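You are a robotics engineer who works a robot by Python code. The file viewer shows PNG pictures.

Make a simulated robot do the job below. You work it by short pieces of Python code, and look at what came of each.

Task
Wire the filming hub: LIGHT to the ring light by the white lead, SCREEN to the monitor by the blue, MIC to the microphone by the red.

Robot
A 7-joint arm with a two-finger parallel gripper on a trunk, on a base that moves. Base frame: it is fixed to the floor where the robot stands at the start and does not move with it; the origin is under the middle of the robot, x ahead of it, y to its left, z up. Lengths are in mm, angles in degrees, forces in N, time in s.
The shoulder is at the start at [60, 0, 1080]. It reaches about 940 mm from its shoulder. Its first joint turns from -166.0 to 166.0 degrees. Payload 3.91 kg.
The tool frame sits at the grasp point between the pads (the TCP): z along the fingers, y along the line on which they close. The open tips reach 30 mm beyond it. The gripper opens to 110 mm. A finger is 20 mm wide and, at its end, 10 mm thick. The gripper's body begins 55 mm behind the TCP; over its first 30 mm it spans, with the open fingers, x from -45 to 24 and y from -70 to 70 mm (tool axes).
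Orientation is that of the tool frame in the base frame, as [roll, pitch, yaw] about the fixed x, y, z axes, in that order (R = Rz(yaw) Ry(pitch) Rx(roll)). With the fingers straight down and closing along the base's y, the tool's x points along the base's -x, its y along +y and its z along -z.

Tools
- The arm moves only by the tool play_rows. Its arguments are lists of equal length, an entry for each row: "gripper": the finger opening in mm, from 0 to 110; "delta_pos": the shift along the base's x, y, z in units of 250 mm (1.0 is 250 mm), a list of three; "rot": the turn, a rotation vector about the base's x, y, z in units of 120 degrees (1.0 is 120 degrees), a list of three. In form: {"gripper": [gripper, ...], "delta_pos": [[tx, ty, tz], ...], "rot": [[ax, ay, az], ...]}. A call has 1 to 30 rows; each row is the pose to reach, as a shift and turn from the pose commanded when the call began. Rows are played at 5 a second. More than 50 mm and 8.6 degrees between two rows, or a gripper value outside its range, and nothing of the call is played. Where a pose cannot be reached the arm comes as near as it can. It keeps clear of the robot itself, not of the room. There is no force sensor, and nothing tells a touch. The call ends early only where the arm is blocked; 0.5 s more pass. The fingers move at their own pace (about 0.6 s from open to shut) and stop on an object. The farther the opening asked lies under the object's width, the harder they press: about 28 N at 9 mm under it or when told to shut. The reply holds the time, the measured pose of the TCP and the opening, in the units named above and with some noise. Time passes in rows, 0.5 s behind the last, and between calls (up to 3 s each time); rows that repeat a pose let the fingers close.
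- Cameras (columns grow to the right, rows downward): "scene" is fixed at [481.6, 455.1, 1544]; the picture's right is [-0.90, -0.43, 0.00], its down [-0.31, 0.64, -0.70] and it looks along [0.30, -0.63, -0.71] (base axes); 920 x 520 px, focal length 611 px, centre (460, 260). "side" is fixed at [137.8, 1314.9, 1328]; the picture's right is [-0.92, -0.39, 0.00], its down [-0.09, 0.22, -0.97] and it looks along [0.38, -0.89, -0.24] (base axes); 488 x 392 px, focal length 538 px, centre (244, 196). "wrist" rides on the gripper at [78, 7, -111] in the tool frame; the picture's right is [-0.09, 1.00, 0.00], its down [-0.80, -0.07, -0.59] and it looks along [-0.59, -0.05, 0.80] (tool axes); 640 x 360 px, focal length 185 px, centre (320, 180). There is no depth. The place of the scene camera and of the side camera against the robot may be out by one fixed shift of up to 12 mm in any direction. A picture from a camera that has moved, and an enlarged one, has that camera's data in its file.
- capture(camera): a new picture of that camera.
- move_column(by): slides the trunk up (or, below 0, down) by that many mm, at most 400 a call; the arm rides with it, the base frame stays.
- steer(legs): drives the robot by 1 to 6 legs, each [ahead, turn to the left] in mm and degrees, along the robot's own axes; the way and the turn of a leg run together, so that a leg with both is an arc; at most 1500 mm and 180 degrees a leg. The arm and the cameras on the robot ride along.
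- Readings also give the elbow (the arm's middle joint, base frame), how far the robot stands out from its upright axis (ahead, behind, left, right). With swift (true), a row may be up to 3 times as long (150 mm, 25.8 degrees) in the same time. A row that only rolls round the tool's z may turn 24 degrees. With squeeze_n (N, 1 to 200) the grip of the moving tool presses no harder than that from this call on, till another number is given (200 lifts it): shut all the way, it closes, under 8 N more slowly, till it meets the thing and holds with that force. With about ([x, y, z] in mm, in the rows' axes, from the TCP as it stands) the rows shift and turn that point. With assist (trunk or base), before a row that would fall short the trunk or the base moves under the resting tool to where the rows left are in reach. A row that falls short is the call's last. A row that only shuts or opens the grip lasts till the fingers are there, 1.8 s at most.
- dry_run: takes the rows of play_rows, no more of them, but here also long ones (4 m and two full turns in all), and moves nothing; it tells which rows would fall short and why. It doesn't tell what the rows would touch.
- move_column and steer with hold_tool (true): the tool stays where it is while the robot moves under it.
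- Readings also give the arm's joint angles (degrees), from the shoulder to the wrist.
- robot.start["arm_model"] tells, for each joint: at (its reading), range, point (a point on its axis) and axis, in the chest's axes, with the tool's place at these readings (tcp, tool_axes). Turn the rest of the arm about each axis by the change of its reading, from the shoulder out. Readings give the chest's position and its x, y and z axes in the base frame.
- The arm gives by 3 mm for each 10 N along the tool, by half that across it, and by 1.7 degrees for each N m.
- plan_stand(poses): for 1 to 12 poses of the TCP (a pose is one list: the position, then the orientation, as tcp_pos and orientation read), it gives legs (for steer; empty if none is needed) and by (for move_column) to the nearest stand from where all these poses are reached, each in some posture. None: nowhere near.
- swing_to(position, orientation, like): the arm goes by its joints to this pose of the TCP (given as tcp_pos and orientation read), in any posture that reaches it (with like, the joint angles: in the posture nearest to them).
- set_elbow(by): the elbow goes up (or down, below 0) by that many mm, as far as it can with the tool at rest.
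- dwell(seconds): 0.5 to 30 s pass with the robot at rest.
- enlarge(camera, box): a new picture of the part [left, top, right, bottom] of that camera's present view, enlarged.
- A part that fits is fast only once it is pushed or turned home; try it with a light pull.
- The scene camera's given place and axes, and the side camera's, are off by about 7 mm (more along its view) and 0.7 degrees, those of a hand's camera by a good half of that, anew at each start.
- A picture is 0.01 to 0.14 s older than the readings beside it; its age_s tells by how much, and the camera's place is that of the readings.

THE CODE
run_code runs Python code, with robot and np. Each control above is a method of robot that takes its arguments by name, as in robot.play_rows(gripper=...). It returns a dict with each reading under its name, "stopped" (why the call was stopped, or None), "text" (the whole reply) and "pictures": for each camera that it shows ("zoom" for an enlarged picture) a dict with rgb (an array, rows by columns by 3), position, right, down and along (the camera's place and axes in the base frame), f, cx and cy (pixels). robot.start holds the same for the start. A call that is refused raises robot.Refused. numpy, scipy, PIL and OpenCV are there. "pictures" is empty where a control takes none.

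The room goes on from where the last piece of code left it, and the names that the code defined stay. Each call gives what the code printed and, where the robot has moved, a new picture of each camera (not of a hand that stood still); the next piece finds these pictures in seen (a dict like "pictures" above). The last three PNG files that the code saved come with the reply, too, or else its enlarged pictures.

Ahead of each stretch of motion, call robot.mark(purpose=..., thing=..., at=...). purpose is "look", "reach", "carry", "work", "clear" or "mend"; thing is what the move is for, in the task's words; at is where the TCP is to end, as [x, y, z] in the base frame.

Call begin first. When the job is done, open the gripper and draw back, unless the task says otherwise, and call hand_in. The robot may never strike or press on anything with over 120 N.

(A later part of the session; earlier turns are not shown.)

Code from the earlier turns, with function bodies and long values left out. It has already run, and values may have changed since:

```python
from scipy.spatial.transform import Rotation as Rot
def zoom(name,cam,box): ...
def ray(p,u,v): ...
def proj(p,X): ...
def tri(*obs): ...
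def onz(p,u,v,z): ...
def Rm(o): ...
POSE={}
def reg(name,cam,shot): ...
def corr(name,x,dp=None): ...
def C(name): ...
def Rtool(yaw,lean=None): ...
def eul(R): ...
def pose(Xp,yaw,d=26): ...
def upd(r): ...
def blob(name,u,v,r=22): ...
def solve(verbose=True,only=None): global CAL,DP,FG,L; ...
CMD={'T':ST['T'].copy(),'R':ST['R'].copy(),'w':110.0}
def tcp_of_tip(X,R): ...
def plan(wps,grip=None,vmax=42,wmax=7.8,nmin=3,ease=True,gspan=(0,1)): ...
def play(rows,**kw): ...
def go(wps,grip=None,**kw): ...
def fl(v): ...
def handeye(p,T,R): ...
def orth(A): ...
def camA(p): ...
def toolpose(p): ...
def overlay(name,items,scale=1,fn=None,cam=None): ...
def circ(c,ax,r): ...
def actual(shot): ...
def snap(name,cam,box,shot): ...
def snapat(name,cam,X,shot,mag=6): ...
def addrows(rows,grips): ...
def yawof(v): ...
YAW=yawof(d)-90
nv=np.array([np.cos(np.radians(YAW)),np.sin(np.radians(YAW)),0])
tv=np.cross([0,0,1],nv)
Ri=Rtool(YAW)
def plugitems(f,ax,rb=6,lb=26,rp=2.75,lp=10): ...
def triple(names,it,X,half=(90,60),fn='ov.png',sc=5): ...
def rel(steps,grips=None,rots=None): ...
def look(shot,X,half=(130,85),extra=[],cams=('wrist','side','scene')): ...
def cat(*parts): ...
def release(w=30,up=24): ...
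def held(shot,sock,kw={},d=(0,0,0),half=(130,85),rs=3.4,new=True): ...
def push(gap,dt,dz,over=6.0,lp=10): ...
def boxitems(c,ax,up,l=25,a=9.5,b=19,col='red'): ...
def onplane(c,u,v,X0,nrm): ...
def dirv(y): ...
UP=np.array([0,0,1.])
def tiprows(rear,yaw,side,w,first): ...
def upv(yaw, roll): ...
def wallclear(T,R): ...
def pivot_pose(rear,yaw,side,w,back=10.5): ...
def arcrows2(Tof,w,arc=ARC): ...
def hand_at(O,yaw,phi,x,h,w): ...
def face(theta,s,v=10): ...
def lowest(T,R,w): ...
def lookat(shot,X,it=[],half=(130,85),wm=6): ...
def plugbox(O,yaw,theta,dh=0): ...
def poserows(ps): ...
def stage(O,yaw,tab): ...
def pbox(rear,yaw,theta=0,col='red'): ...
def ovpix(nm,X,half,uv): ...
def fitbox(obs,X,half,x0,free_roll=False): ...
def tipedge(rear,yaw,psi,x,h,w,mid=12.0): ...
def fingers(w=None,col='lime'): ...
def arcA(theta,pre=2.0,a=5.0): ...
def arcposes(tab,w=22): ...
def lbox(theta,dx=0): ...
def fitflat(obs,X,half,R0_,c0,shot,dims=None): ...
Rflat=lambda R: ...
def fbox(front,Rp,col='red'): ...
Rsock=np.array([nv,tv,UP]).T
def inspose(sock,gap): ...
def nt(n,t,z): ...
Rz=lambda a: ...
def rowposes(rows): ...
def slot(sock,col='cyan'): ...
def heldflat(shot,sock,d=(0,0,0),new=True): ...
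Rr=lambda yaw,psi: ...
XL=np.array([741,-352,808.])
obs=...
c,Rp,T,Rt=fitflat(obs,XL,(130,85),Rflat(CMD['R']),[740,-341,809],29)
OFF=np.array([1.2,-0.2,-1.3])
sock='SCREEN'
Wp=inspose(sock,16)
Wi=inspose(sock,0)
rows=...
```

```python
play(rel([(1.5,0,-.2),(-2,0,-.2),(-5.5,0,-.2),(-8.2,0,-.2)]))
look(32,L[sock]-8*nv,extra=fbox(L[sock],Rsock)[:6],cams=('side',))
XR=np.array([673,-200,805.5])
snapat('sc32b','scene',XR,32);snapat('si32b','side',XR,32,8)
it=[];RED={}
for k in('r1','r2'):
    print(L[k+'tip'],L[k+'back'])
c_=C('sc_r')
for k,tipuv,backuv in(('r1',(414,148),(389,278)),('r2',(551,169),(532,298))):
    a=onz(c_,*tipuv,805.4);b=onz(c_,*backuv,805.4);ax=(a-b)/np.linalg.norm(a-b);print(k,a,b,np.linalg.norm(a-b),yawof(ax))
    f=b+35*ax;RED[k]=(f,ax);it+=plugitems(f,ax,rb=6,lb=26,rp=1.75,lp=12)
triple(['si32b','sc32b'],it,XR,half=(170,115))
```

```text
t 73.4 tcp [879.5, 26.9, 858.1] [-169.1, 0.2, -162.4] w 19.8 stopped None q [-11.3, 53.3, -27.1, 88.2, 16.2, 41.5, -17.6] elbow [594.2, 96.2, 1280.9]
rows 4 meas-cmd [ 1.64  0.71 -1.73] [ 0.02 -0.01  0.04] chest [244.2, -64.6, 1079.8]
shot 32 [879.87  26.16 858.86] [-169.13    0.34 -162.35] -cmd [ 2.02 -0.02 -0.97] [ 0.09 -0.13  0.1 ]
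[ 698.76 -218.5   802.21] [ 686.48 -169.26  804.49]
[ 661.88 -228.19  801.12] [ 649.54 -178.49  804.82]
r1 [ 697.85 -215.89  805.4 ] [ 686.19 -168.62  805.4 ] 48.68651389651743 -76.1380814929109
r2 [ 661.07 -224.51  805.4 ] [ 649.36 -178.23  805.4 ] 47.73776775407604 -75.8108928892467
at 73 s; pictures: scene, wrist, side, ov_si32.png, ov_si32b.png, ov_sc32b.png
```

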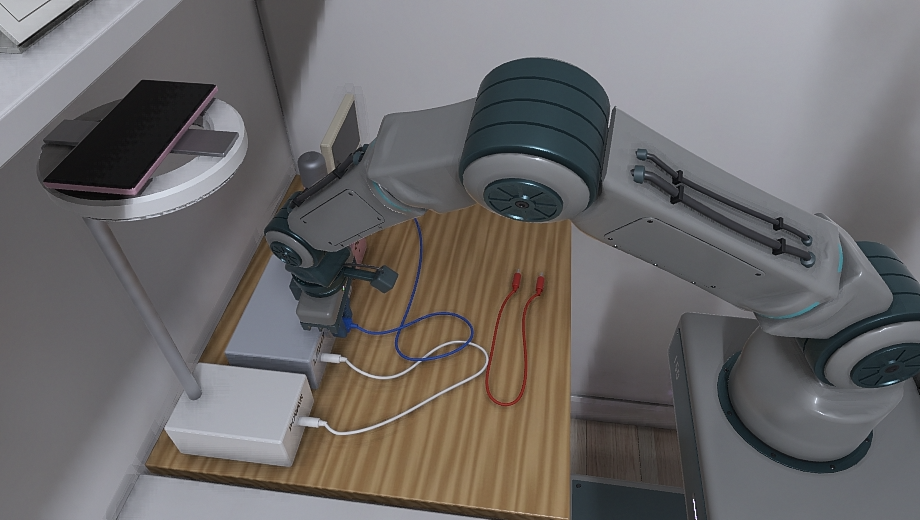

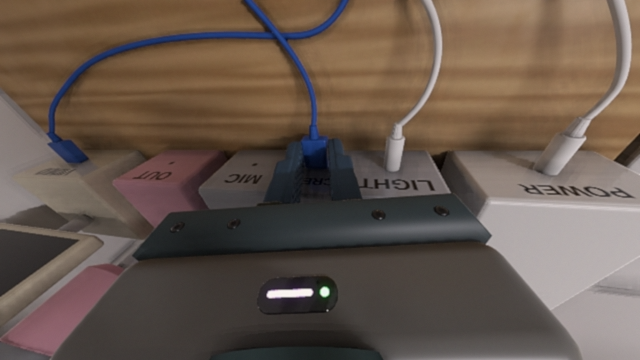

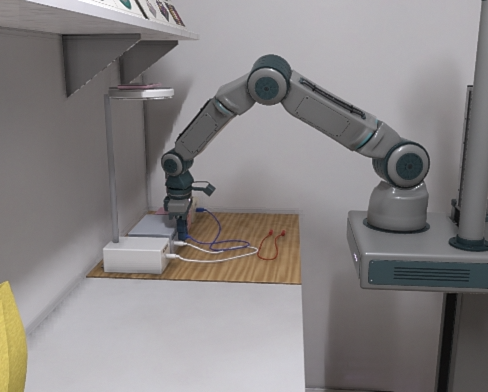

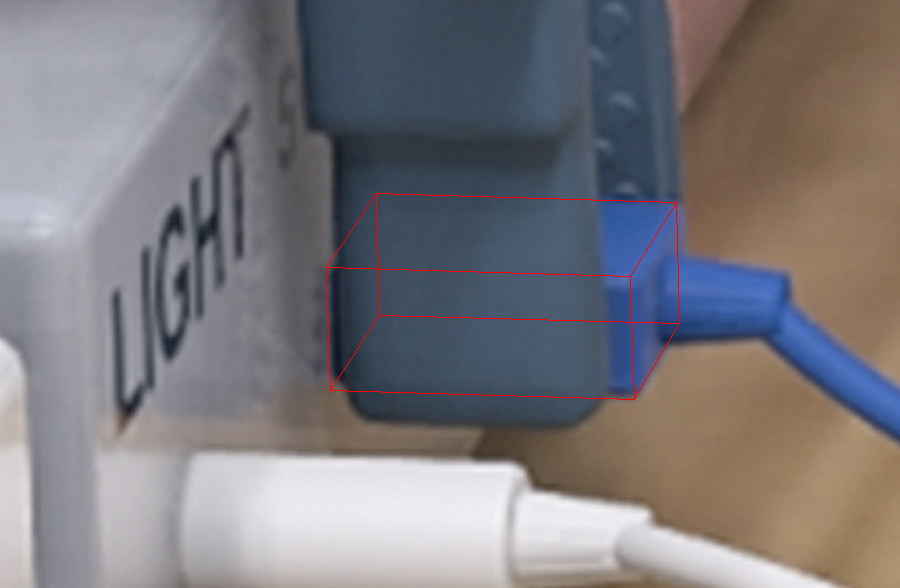

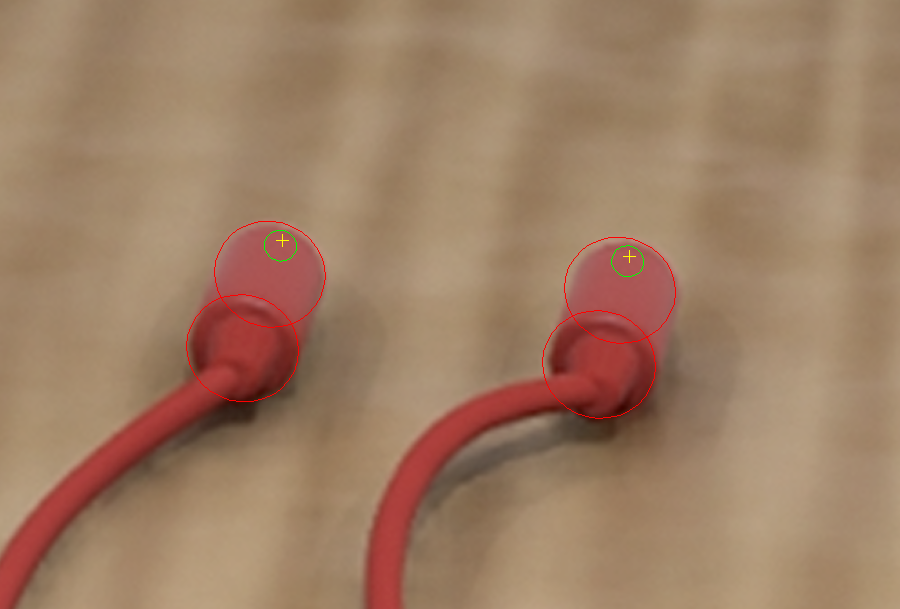

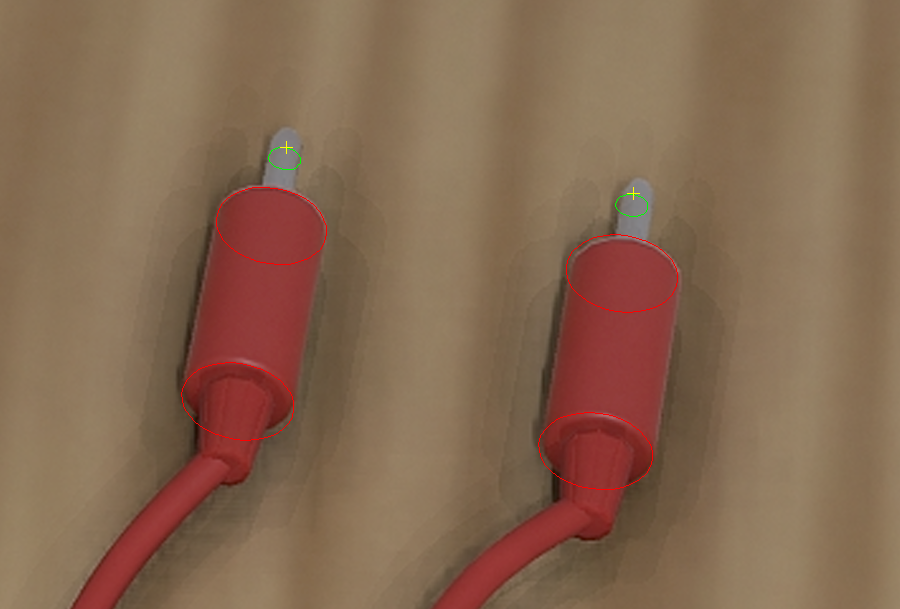

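```python
THING='blue lead, second plug'
release(w=32,up=22)
OFF=np.array([1.4,-0.2,-1.2])
f1,ax1=RED['r1'];yw=yawof(ax1)
Rg=Rtool(yw);tip=f1-13.5*ax1;tip[2]=803.3;Tg=tcp_of_tip(tip,Rg)
THING='red lead, first plug'
robot.mark(purpose='reach',thing=THING,at=fl(Tg))
rows=plan([(CMD['T']-45*nv-12*tv+[0,0,18],Rz(-14)@Rot.from_rotvec(nv*np.radians(3)).as_matrix()@CMD['R']),(Tg-OFF+20*nv+8*tv+[0,0,48],Rtool(yw+10,13)),(Tg-OFF+[0,0,16],Rg),(Tg-OFF,Rg)],grip=27,vmax=34,gspan=(.3,.32))
print(len(rows['gripper']),robot.dry_run(**rows)['text'])
play(addrows(rows,[0]))
RK=dict(rb=5.9,lb=26,rp=1.75,lp=14)
lookat(33,f1-10*ax1,plugitems(f1,ax1,**RK),half=(150,100))
```

```text
t 74.7 tcp [877.1, 29.7, 880.7] [-169.0, 0.5, -162.4] w 32.0 stopped None q [-12.2, 51.0, -27.8, 88.8, 15.4, 43.1, -17.0] elbow [583.3, 94.6, 1296.9]
rows 3 meas-cmd [ 0.57 -0.44 -0.73] [ 0.02 -0.33  0.04] chest [243.9, -64.8, 1079.9]
16 every row is in reach
t 78.9 tcp [688.1, -181.1, 831.9] [-179.8, 15.1, 104.0] w 10.7 stopped None q [-0.6, 43.7, -35.5, 128.2, 50.1, 12.6, 19.2] elbow [575.2, 22.6, 1329.9]
rows 17 meas-cmd [ 0.02  0.66 -1.58] [-0.14  0.16  0.09] chest [243.2, -65.4, 1078.7]
shot 33 [ 688.08 -181.69  832.27] [-179.78   15.09  103.97] -cmd [ 0.01  0.07 -1.21] [-0.14  0.18  0.05]
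at 79 s; pictures: scene, wrist, side, ov_w33.png, ov_si33.png, ov_sc33.png
```

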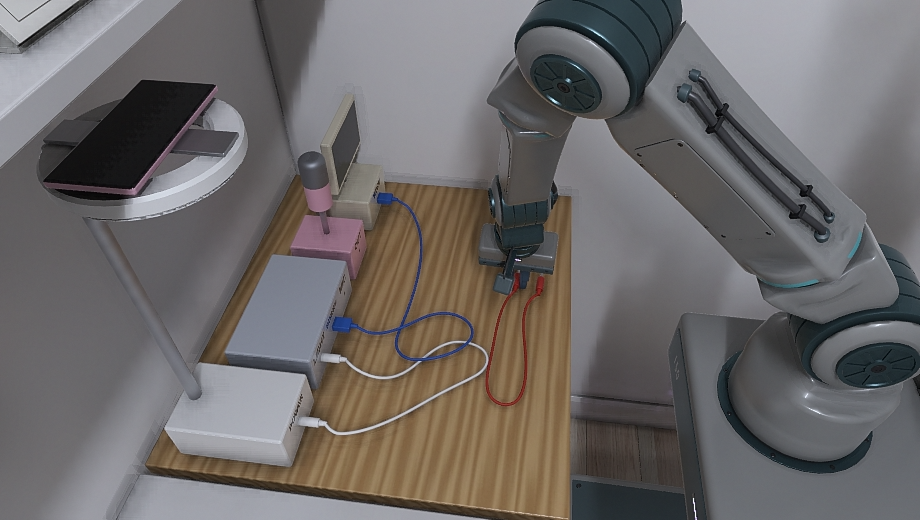

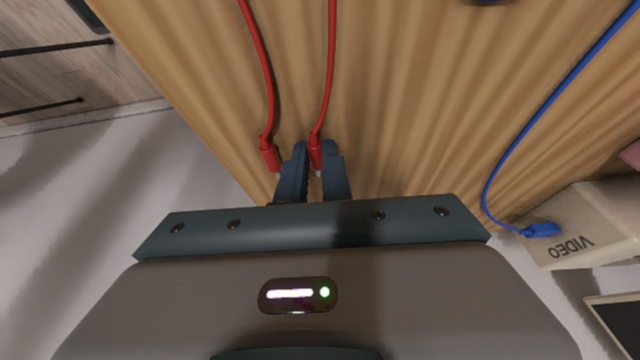

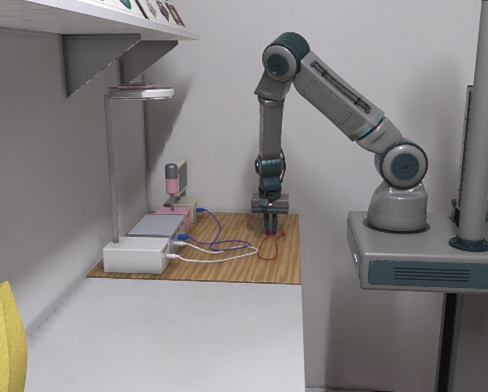

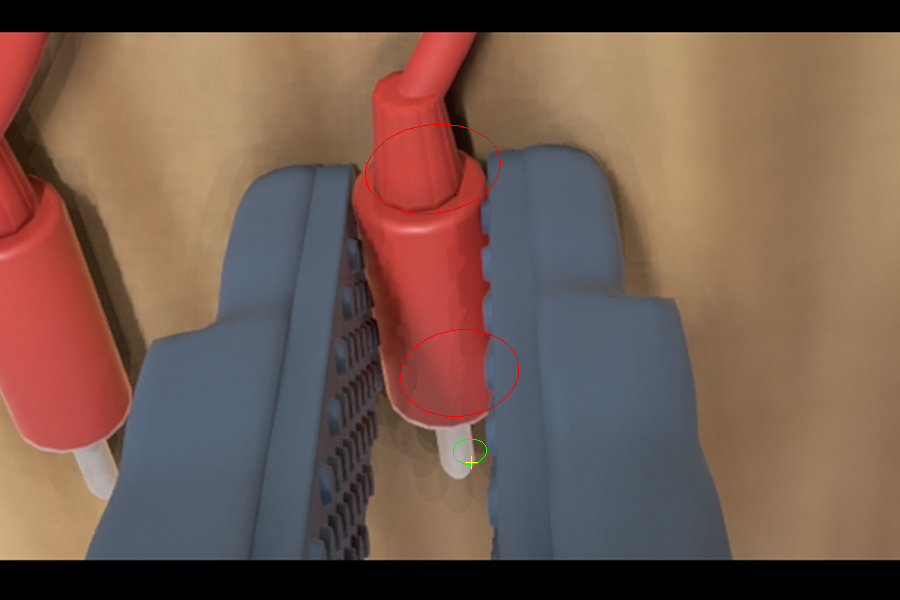

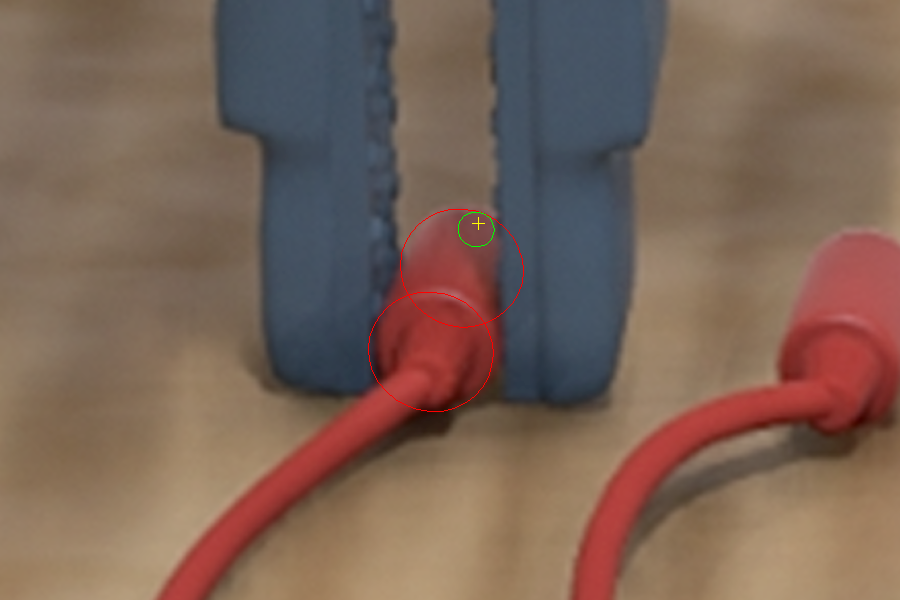

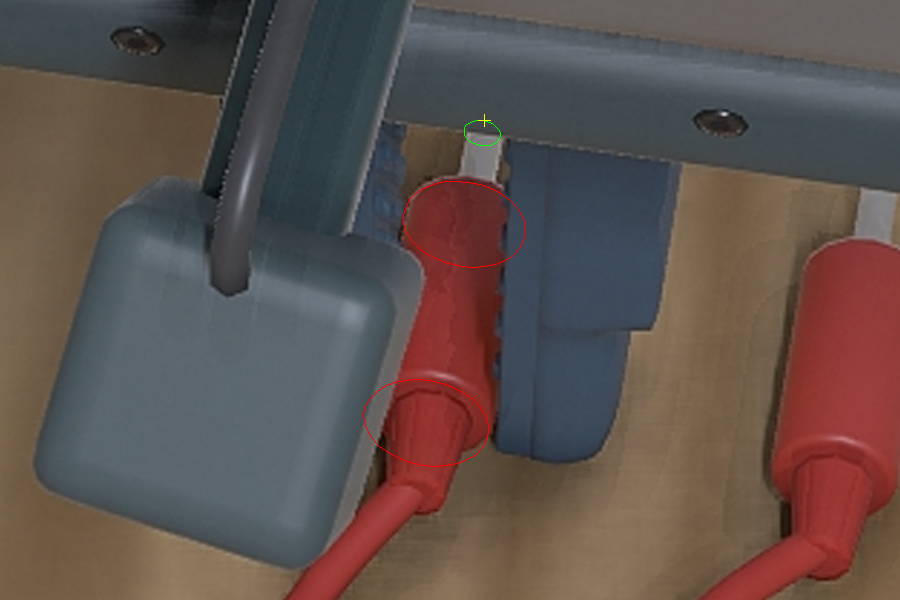

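```python
T,R,_=POSE[33];front_t=R.T@(f1+1.4*ax1-T);front_t[1]=0;ax_t=R.T@ax1;ax_t[1]=0;print(front_t,ax_t)
OFF=np.array([1.3,0,-0.9]);sock='MIC'
Tpre=L[sock]-19.5*nv-Ri@front_t;Tin=L[sock]-Ri@front_t
robot.mark(purpose='carry',thing='red lead, first plug to MIC',at=fl(Tin))
rows=plan([(CMD['T']+[6,3,28],Rtool(yw+4)),(nt(700,-365,892),Rtool(-22)),(Tpre-OFF-36*nv-6*tv+[0,0,12],Rtool(YAW-7)),(Tpre-OFF,Ri)],vmax=34)
print(len(rows['gripper']),robot.dry_run(**rows)['text']);play(rows)
held(34,sock,kw=RK,rs=2.35,half=(120,80))
```

```text
[-15.46   0.    31.99] [-0.97  0.    0.26]
15 every row is in reach
t 82.4 tcp [873.6, -44.0, 856.8] [180.0, 14.7, -162.0] w 10.7 stopped None q [15.1, 44.9, -5.2, 100.8, 22.9, 21.8, -39.1] elbow [596.2, -40.0, 1320.9]
rows 15 meas-cmd [ 1.23  0.07 -1.45] [-0.09  0.29  0.05] chest [243.9, -64.3, 1079.2]
shot 34 [874.92 -44.58 856.74] [-179.89   14.8  -162.05] -cmd [ 2.55 -0.51 -1.52] [-0.16  0.15 -0.03]
rel n,t,z [-18.56  -0.93  -0.69]
at 82 s; pictures: scene, wrist, side, ov_w34.png, ov_si34.png, ov_sc34.png
```

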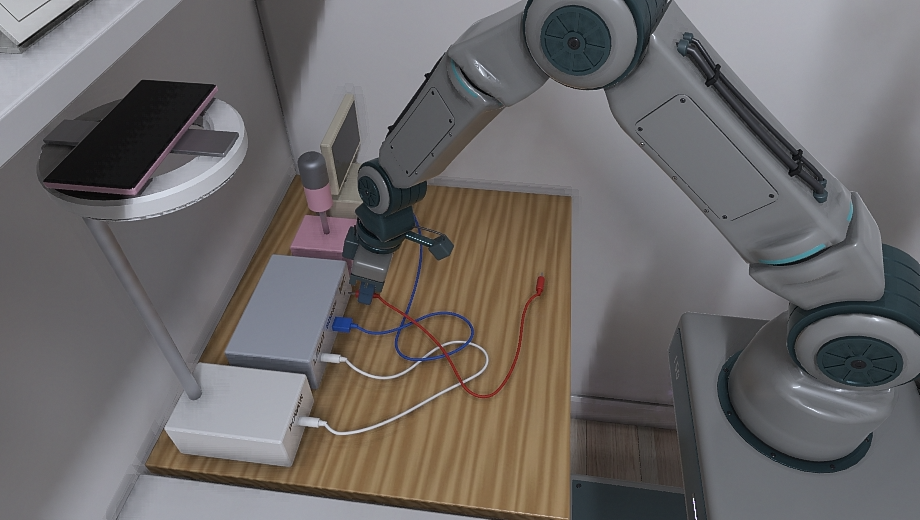

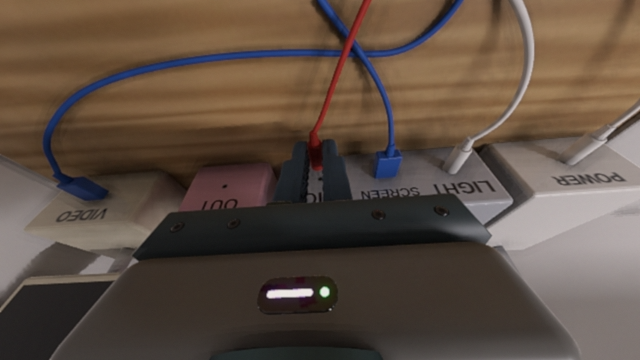

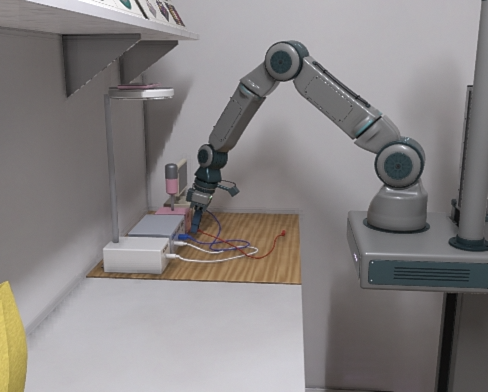

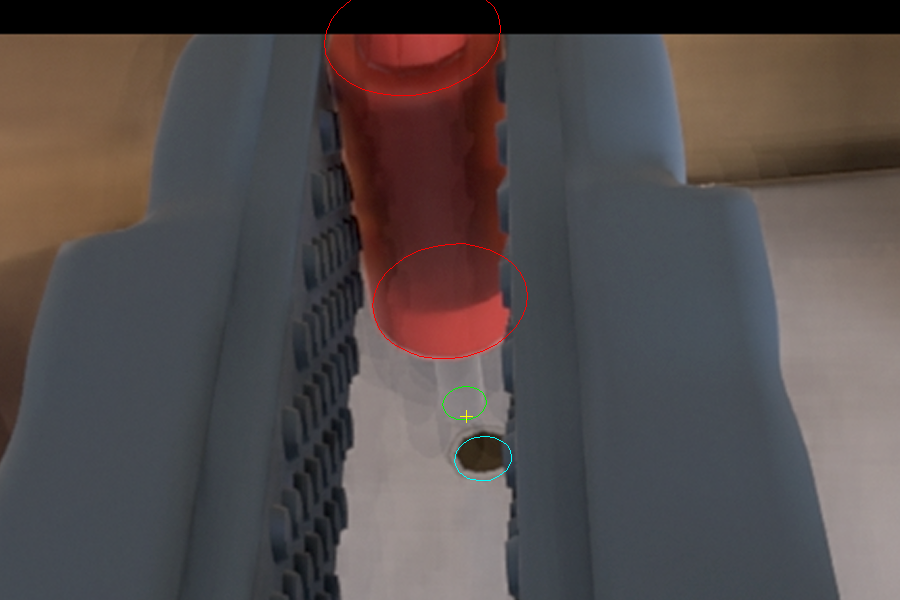

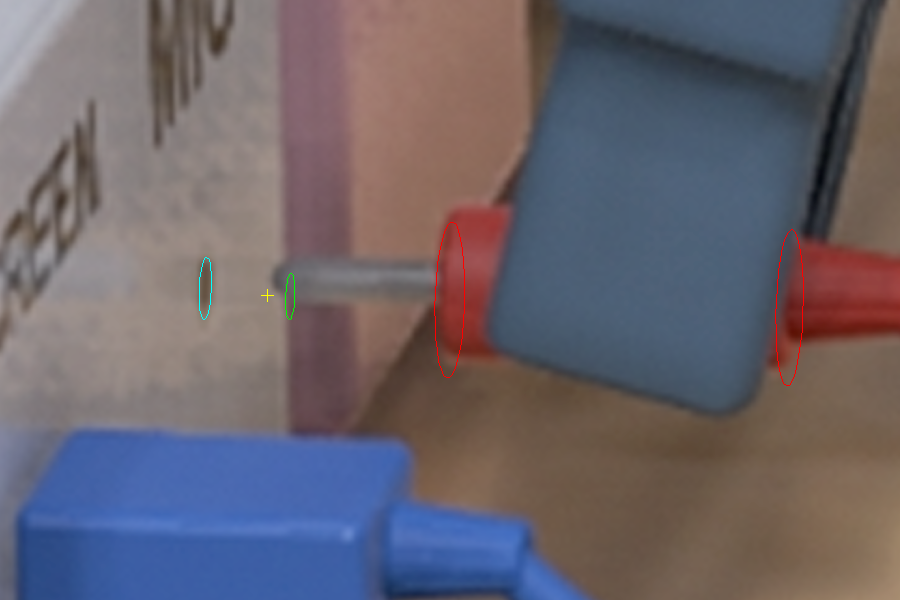

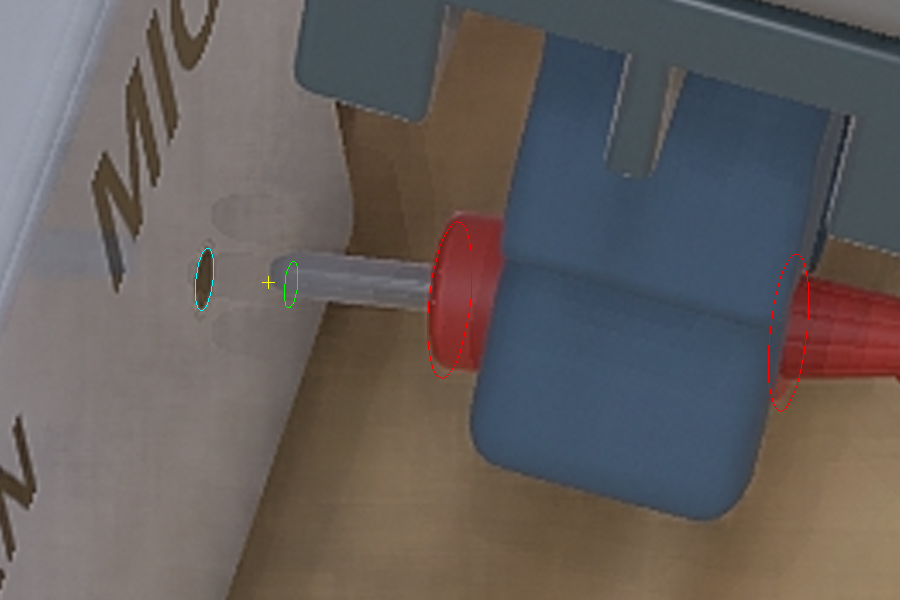

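```python
def solve_off(shot,sock,offs,half,lp=14):
    """offs: overlay px (seen minus model) of the pin relative to the socket, per camera"""
    T,R=actual(shot);f=T+R@front_t;tipX=f+(lp-2)*(R@ax_t);A=[];b=[]
    for pre,(du,dv) in offs.items():
        c=C(f'{pre}{shot}');k=c['f']/np.linalg.norm(f-c['position']);s=450/(half[0]*k/3.5)
        J=np.array([(proj(c,tipX+e)-proj(c,tipX))*s for e in (nv,tv,UP)]).T
        for row,val in zip(J,(du,dv)):
            if val is not None: A.append(row);b.append(val)
    d,res,_,_=np.linalg.lstsq(np.array(A),np.array(b),rcond=None);q=tipX-L[sock]
    out=np.array([(f-L[sock])@nv,q@tv,q[2]])+d;print('delta',d,'resid px',np.array(A)@d-b,'-> n,t,z',out);return out
o=solve_off(34,'MIC',{'w':(-2,6),'si':(5,-17),'sc':(3,-9)},(120,80))
```

```text
delta [-0.43 -0.07  1.16] resid px [ 0.87  1.7   0.42  2.18  0.78 -1.43] -> n,t,z [-18.99  -1.01   0.41]
at 82 s; pictures: none, as the robot has not moved
```

```python
robot.mark(purpose='work',thing='red lead, first plug into MIC',at=fl(Tin))
def push2(gap,dt,dz,over=5.5,lp=14):
    ns=[(gap-lp)*.45,gap-lp+.5,gap-lp+4,gap-5.5,gap-1.5,gap+2,gap+over-1.3,gap+over]
    return play(rel([(n,dt,dz) for n in ns]))
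push2(19,1.0,-.5)
look(35,L[sock]-6*nv,extra=plugitems(L[sock],nv,**RK)[:2])
```

```text
t 84.2 tcp [891.8, -36.9, 857.8] [-179.9, 14.3, -162.2] w 10.7 stopped None q [13.3, 47.1, -6.7, 96.1, 22.2, 25.0, -36.8] elbow [603.7, -28.2, 1313.0]
rows 8 meas-cmd [-3.56 -1.33  0.05] [-0.31  0.64 -0.18] chest [242.7, -64.7, 1080.3]
shot 35 [892.23 -37.45 857.88] [ 179.94   14.34 -162.03] -cmd [-3.14 -1.88  0.13] [-0.14  0.65  0.03]
at 84 s; pictures: scene, wrist, side, ov_w35.png, ov_si35.png, ov_sc35.png
```

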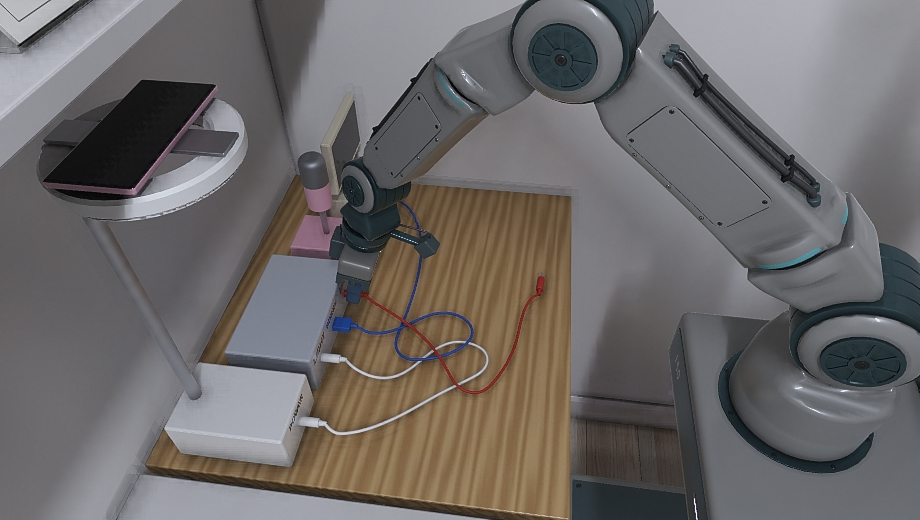

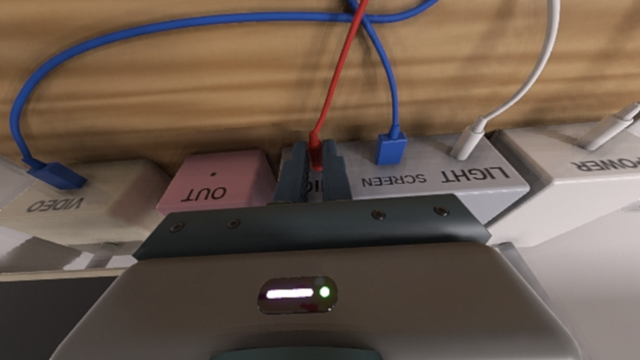

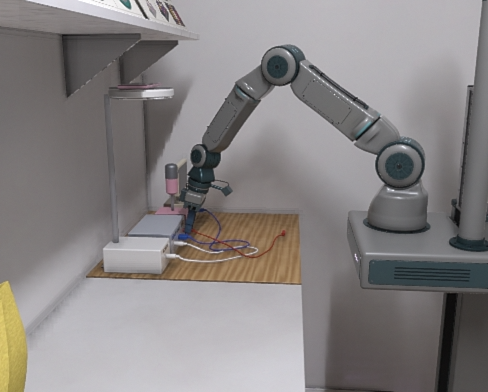

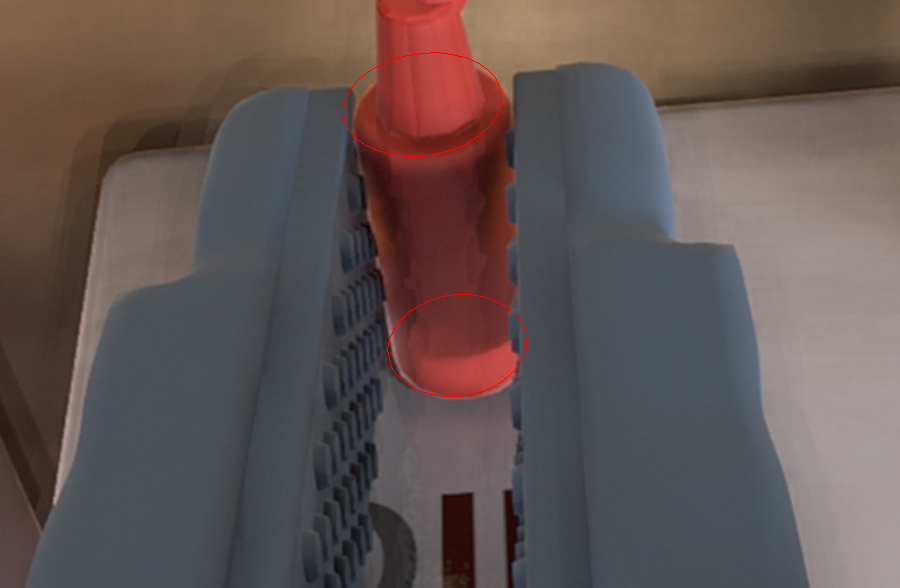

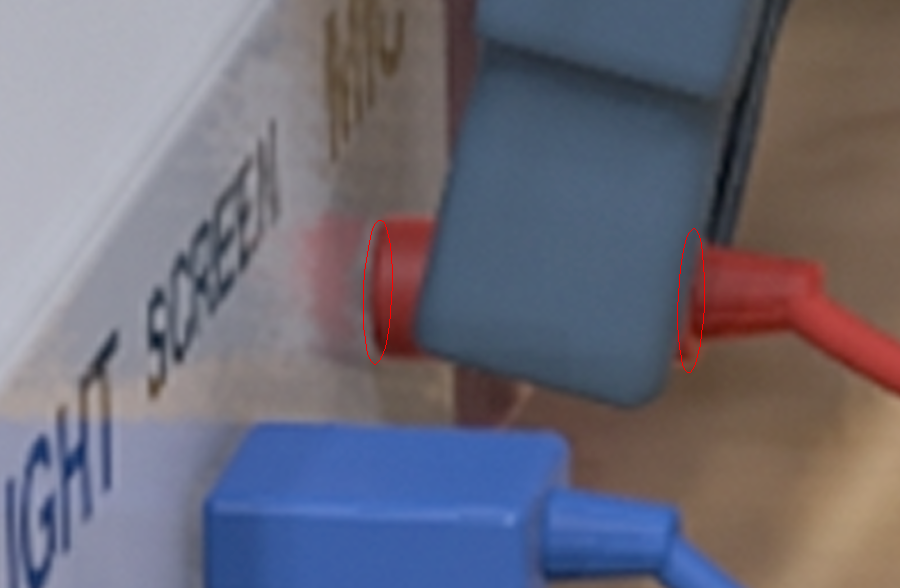

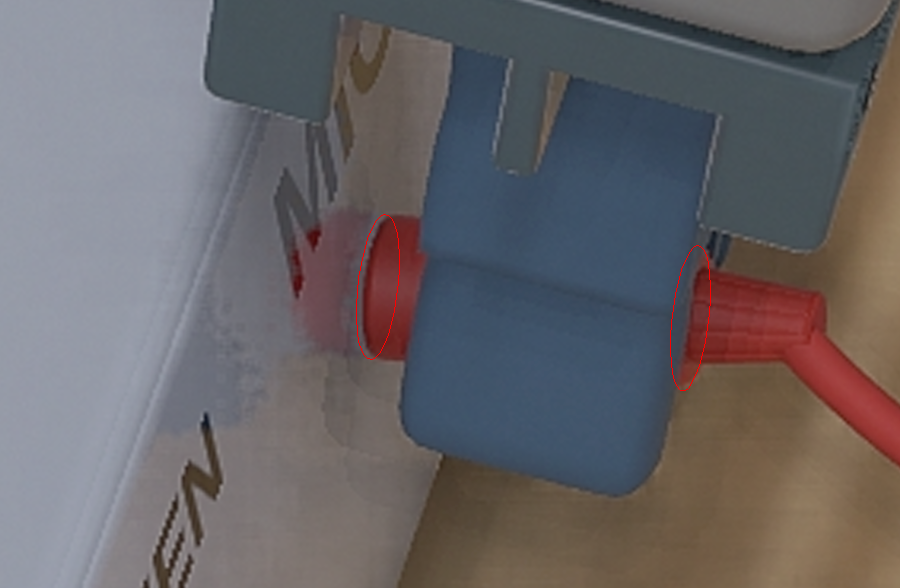

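```python
play(rel([(1.7,0,0),(-1.5,0,0),(-4.5,0,0),(-7.2,0,0)]))
look(36,L[sock]-6*nv,extra=plugitems(L[sock],nv,**RK)[:2],cams=('scene',))
f2,ax2=RED['r2'];XR=f2-12*ax2
snapat('sc36b','scene',XR,36);snapat('si36b','side',XR,36,8)
triple(['si36b','sc36b'],plugitems(f2,ax2,**RK),XR,half=(170,115))
```

```text
t 85.2 tcp [891.3, -36.8, 857.3] [-179.7, 15.1, -162.1] w 10.7 stopped None q [13.8, 46.6, -6.0, 97.2, 22.5, 23.3, -37.4] elbow [601.5, -30.3, 1315.0]
rows 4 meas-cmd [ 2.78  0.99 -0.45] [-0.24 -0.18 -0.13] chest [243.5, -65.1, 1080.6]
shot 36 [891.47 -38.21 856.79] [-179.77   15.21 -162.05] -cmd [ 2.96 -0.42 -0.96] [-0.14 -0.27 -0.06]
at 85 s; pictures: scene, wrist, side, ov_sc36.png, ov_si36b.png, ov_sc36b.png
```

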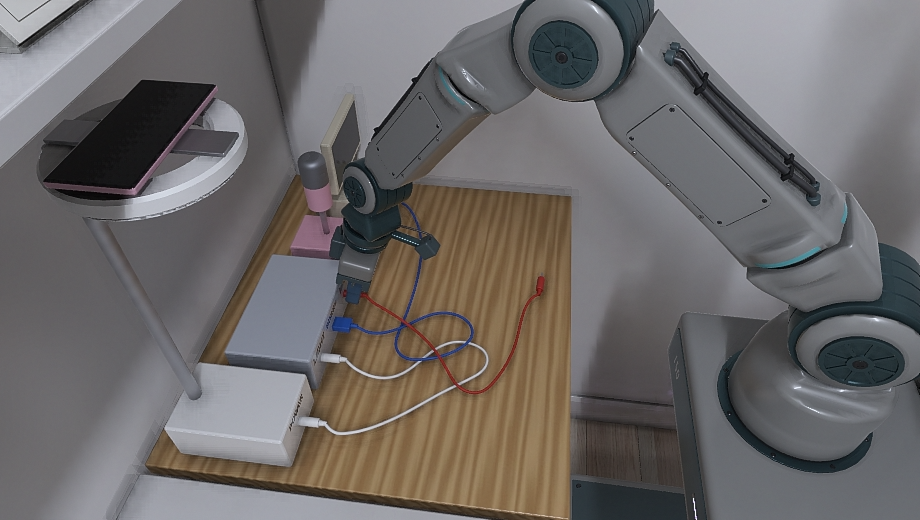

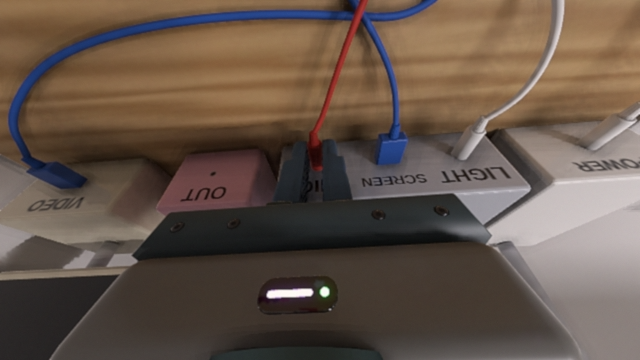

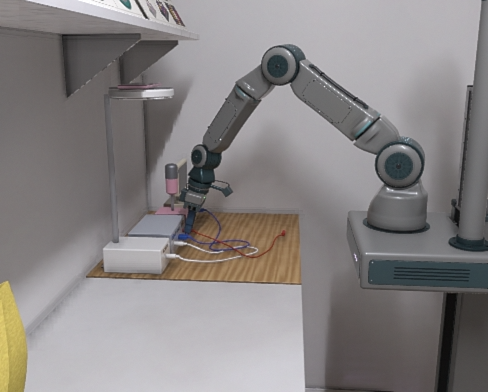

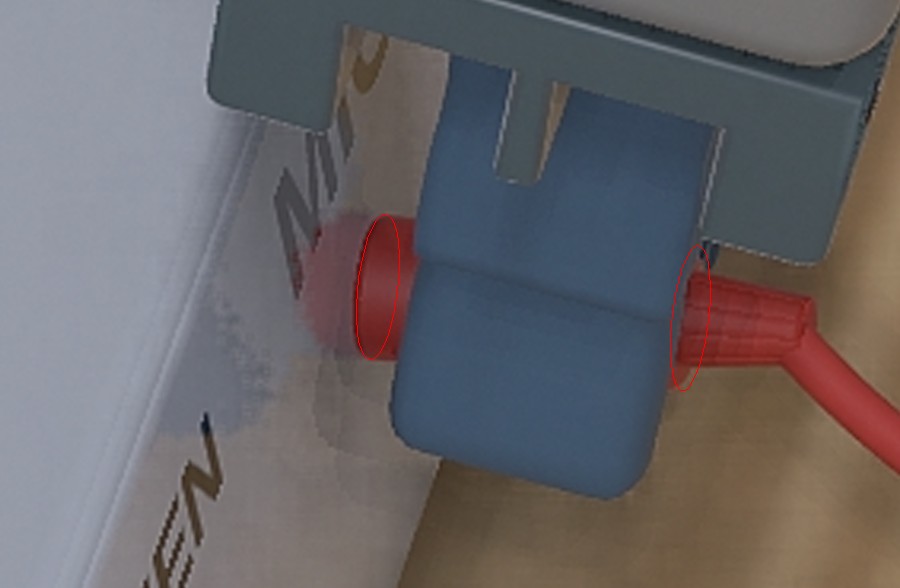

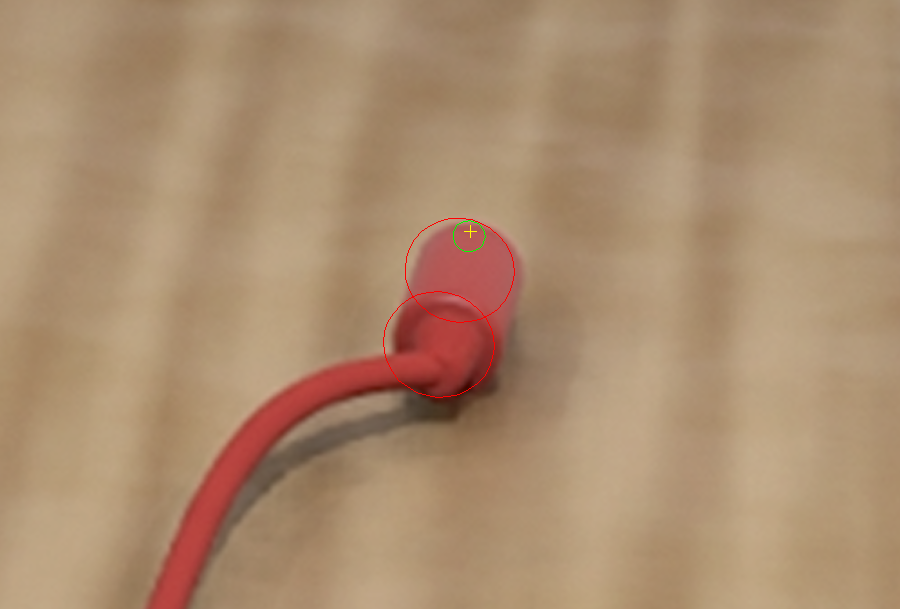

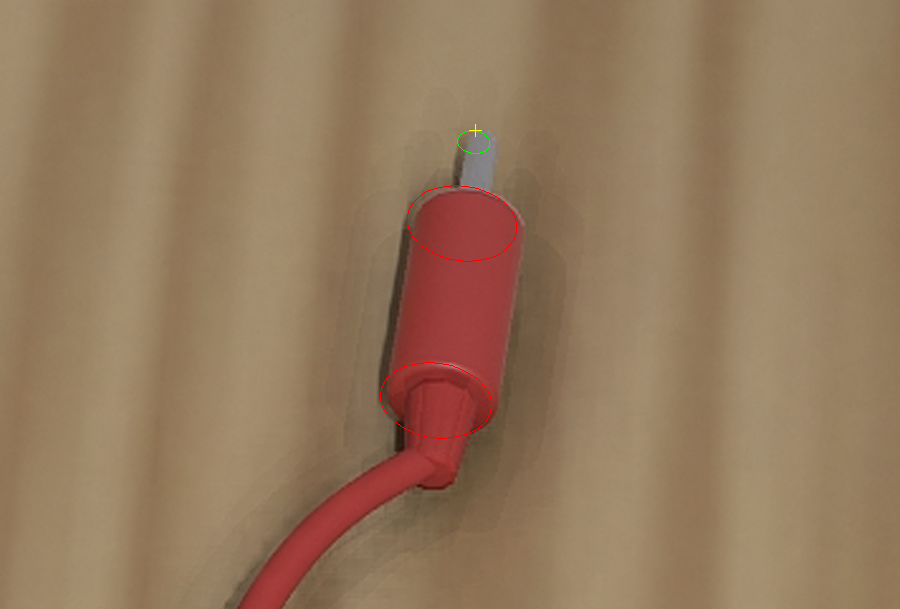

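```python
THING='red lead, first plug'
release(w=27,up=22)
OFF=np.array([0.9,-0.1,-1.2])
f2=f2+[-.5,0,0];yw=yawof(ax2)
Rg=Rtool(yw);tip=f2-13.2*ax2;tip[2]=803.3;Tg=tcp_of_tip(tip,Rg)
THING='red lead, second plug'
robot.mark(purpose='reach',thing=THING,at=fl(Tg))
rows=plan([(CMD['T']-45*nv-14*tv+[0,0,18],Rtool(YAW-14)),(Tg-OFF+22*nv+6*tv+[0,0,48],Rtool(yw+10)),(Tg-OFF+[0,0,16],Rg),(Tg-OFF,Rg)],vmax=34)
print(len(rows['gripper']),robot.dry_run(**rows)['text'])
play(addrows(rows,[0]))
lookat(37,f2-10*ax2,plugitems(f2,ax2,**RK),half=(150,100))
```

```text
t 86.5 tcp [884.9, -39.3, 878.6] [-179.7, 15.1, -162.1] w 26.4 stopped None q [13.7, 43.6, -6.5, 99.0, 22.0, 24.5, -37.1] elbow [589.5, -31.8, 1327.2]
rows 3 meas-cmd [ 1.8   0.24 -0.4 ] [-0.24 -0.18 -0.13] chest [243.3, -65.1, 1080.6]
16 every row is in reach
t 90.6 tcp [650.5, -191.6, 833.3] [-179.9, 15.2, 104.3] w 10.6 stopped None q [8.3, 39.2, -27.6, 134.4, 49.0, 4.5, 15.3] elbow [564.9, -20.1, 1352.3]
rows 17 meas-cmd [-0.9   0.14 -0.18] [-0.22  0.04  0.08] chest [243.0, -65.1, 1080.6]
shot 37 [ 652.95 -192.47  832.29] [-179.94   15.28  104.37] -cmd [ 1.55 -0.73 -1.19] [-0.29 -0.01  0.16]
at 91 s; pictures: scene, wrist, side, ov_w37.png, ov_si37.png, ov_sc37.png
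```

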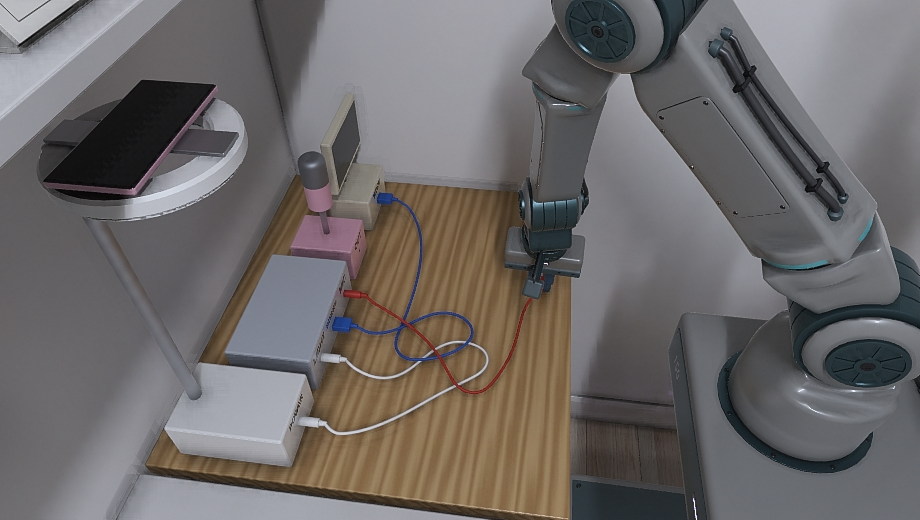

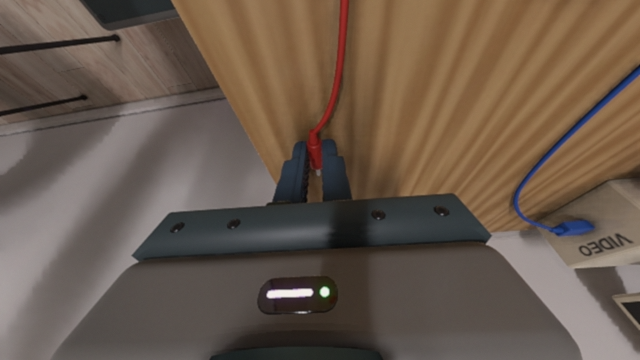

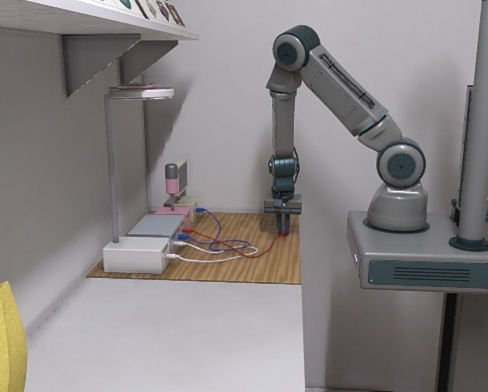

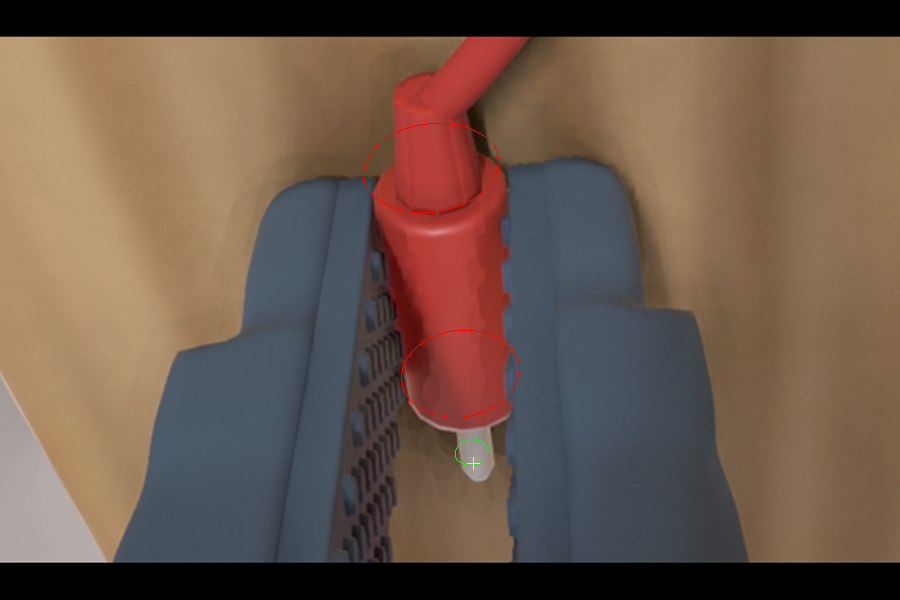

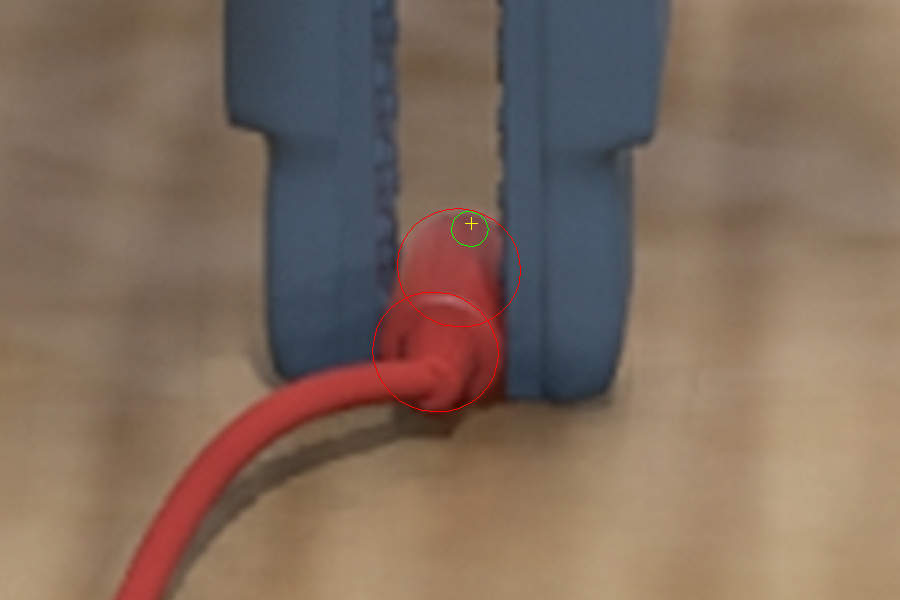

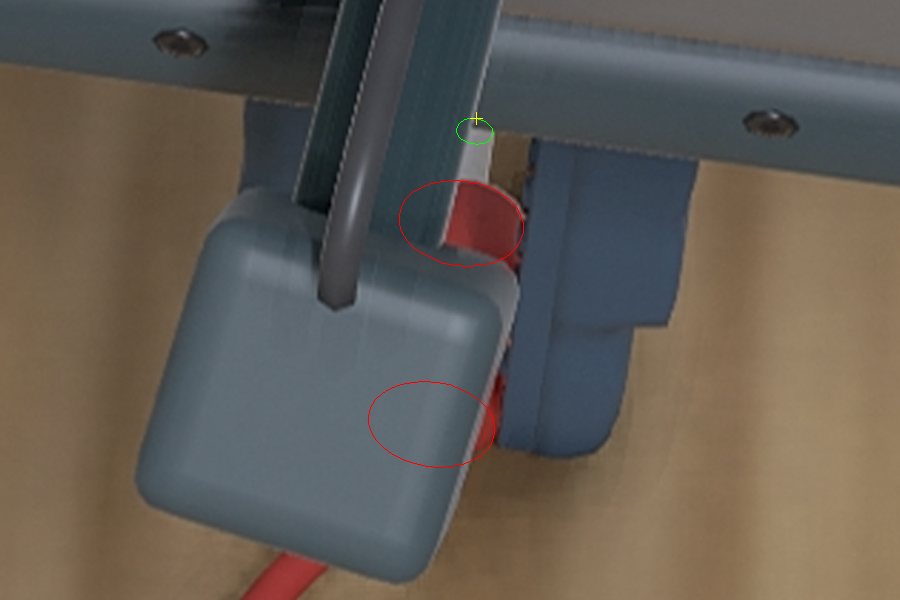

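```python
T,R,_=POSE[37];front_t=R.T@(f2+1.0*ax2+[0,0,.3]-T);front_t[1]=0;ax_t=R.T@ax2;ax_t[1]=0;print(front_t,ax_t)
OFF=np.array([2.0,-0.5,-0.6]);sock='OUT'
Tpre=L[sock]-19.5*nv-Ri@front_t;Tin=L[sock]-Ri@front_t
robot.mark(purpose='carry',thing='red lead, second plug to the microphone',at=fl(Tin))
rows=plan([(CMD['T']+[6,1,28],Rtool(yw+4)),(nt(680,-412,890),Rtool(-24)),(Tpre-OFF-36*nv-2*tv+[0,0,12],Rtool(YAW-7)),(Tpre-OFF,Ri)],vmax=34)
print(len(rows['gripper']),robot.dry_run(**rows)['text']);play(rows)
held(38,sock,kw=RK,rs=2.35,half=(120,80))
```

```text
[-13.43   0.    31.24] [-0.96  0.    0.26]
15 every row is in reach
t 94.0 tcp [904.0, -132.4, 856.3] [-180.0, 15.1, -161.9] w 10.6 stopped None q [26.7, 49.0, -2.0, 91.6, 18.8, 27.3, -44.1] elbow [608.5, -96.5, 1301.9]
rows 15 meas-cmd [ 0.81  1.03 -1.43] [ 0.03 -0.1   0.15] chest [243.1, -65.4, 1081.1]
shot 38 [ 904.88 -134.73  857.04] [-180.     15.03 -162.02] -cmd [ 1.69 -1.3  -0.69] [ 0.01 -0.03  0.02]
rel n,t,z [-20.03  -0.65  -0.08]
at 94 s; pictures: scene, wrist, side, ov_w38.png, ov_si38.png, ov_sc38.png
```

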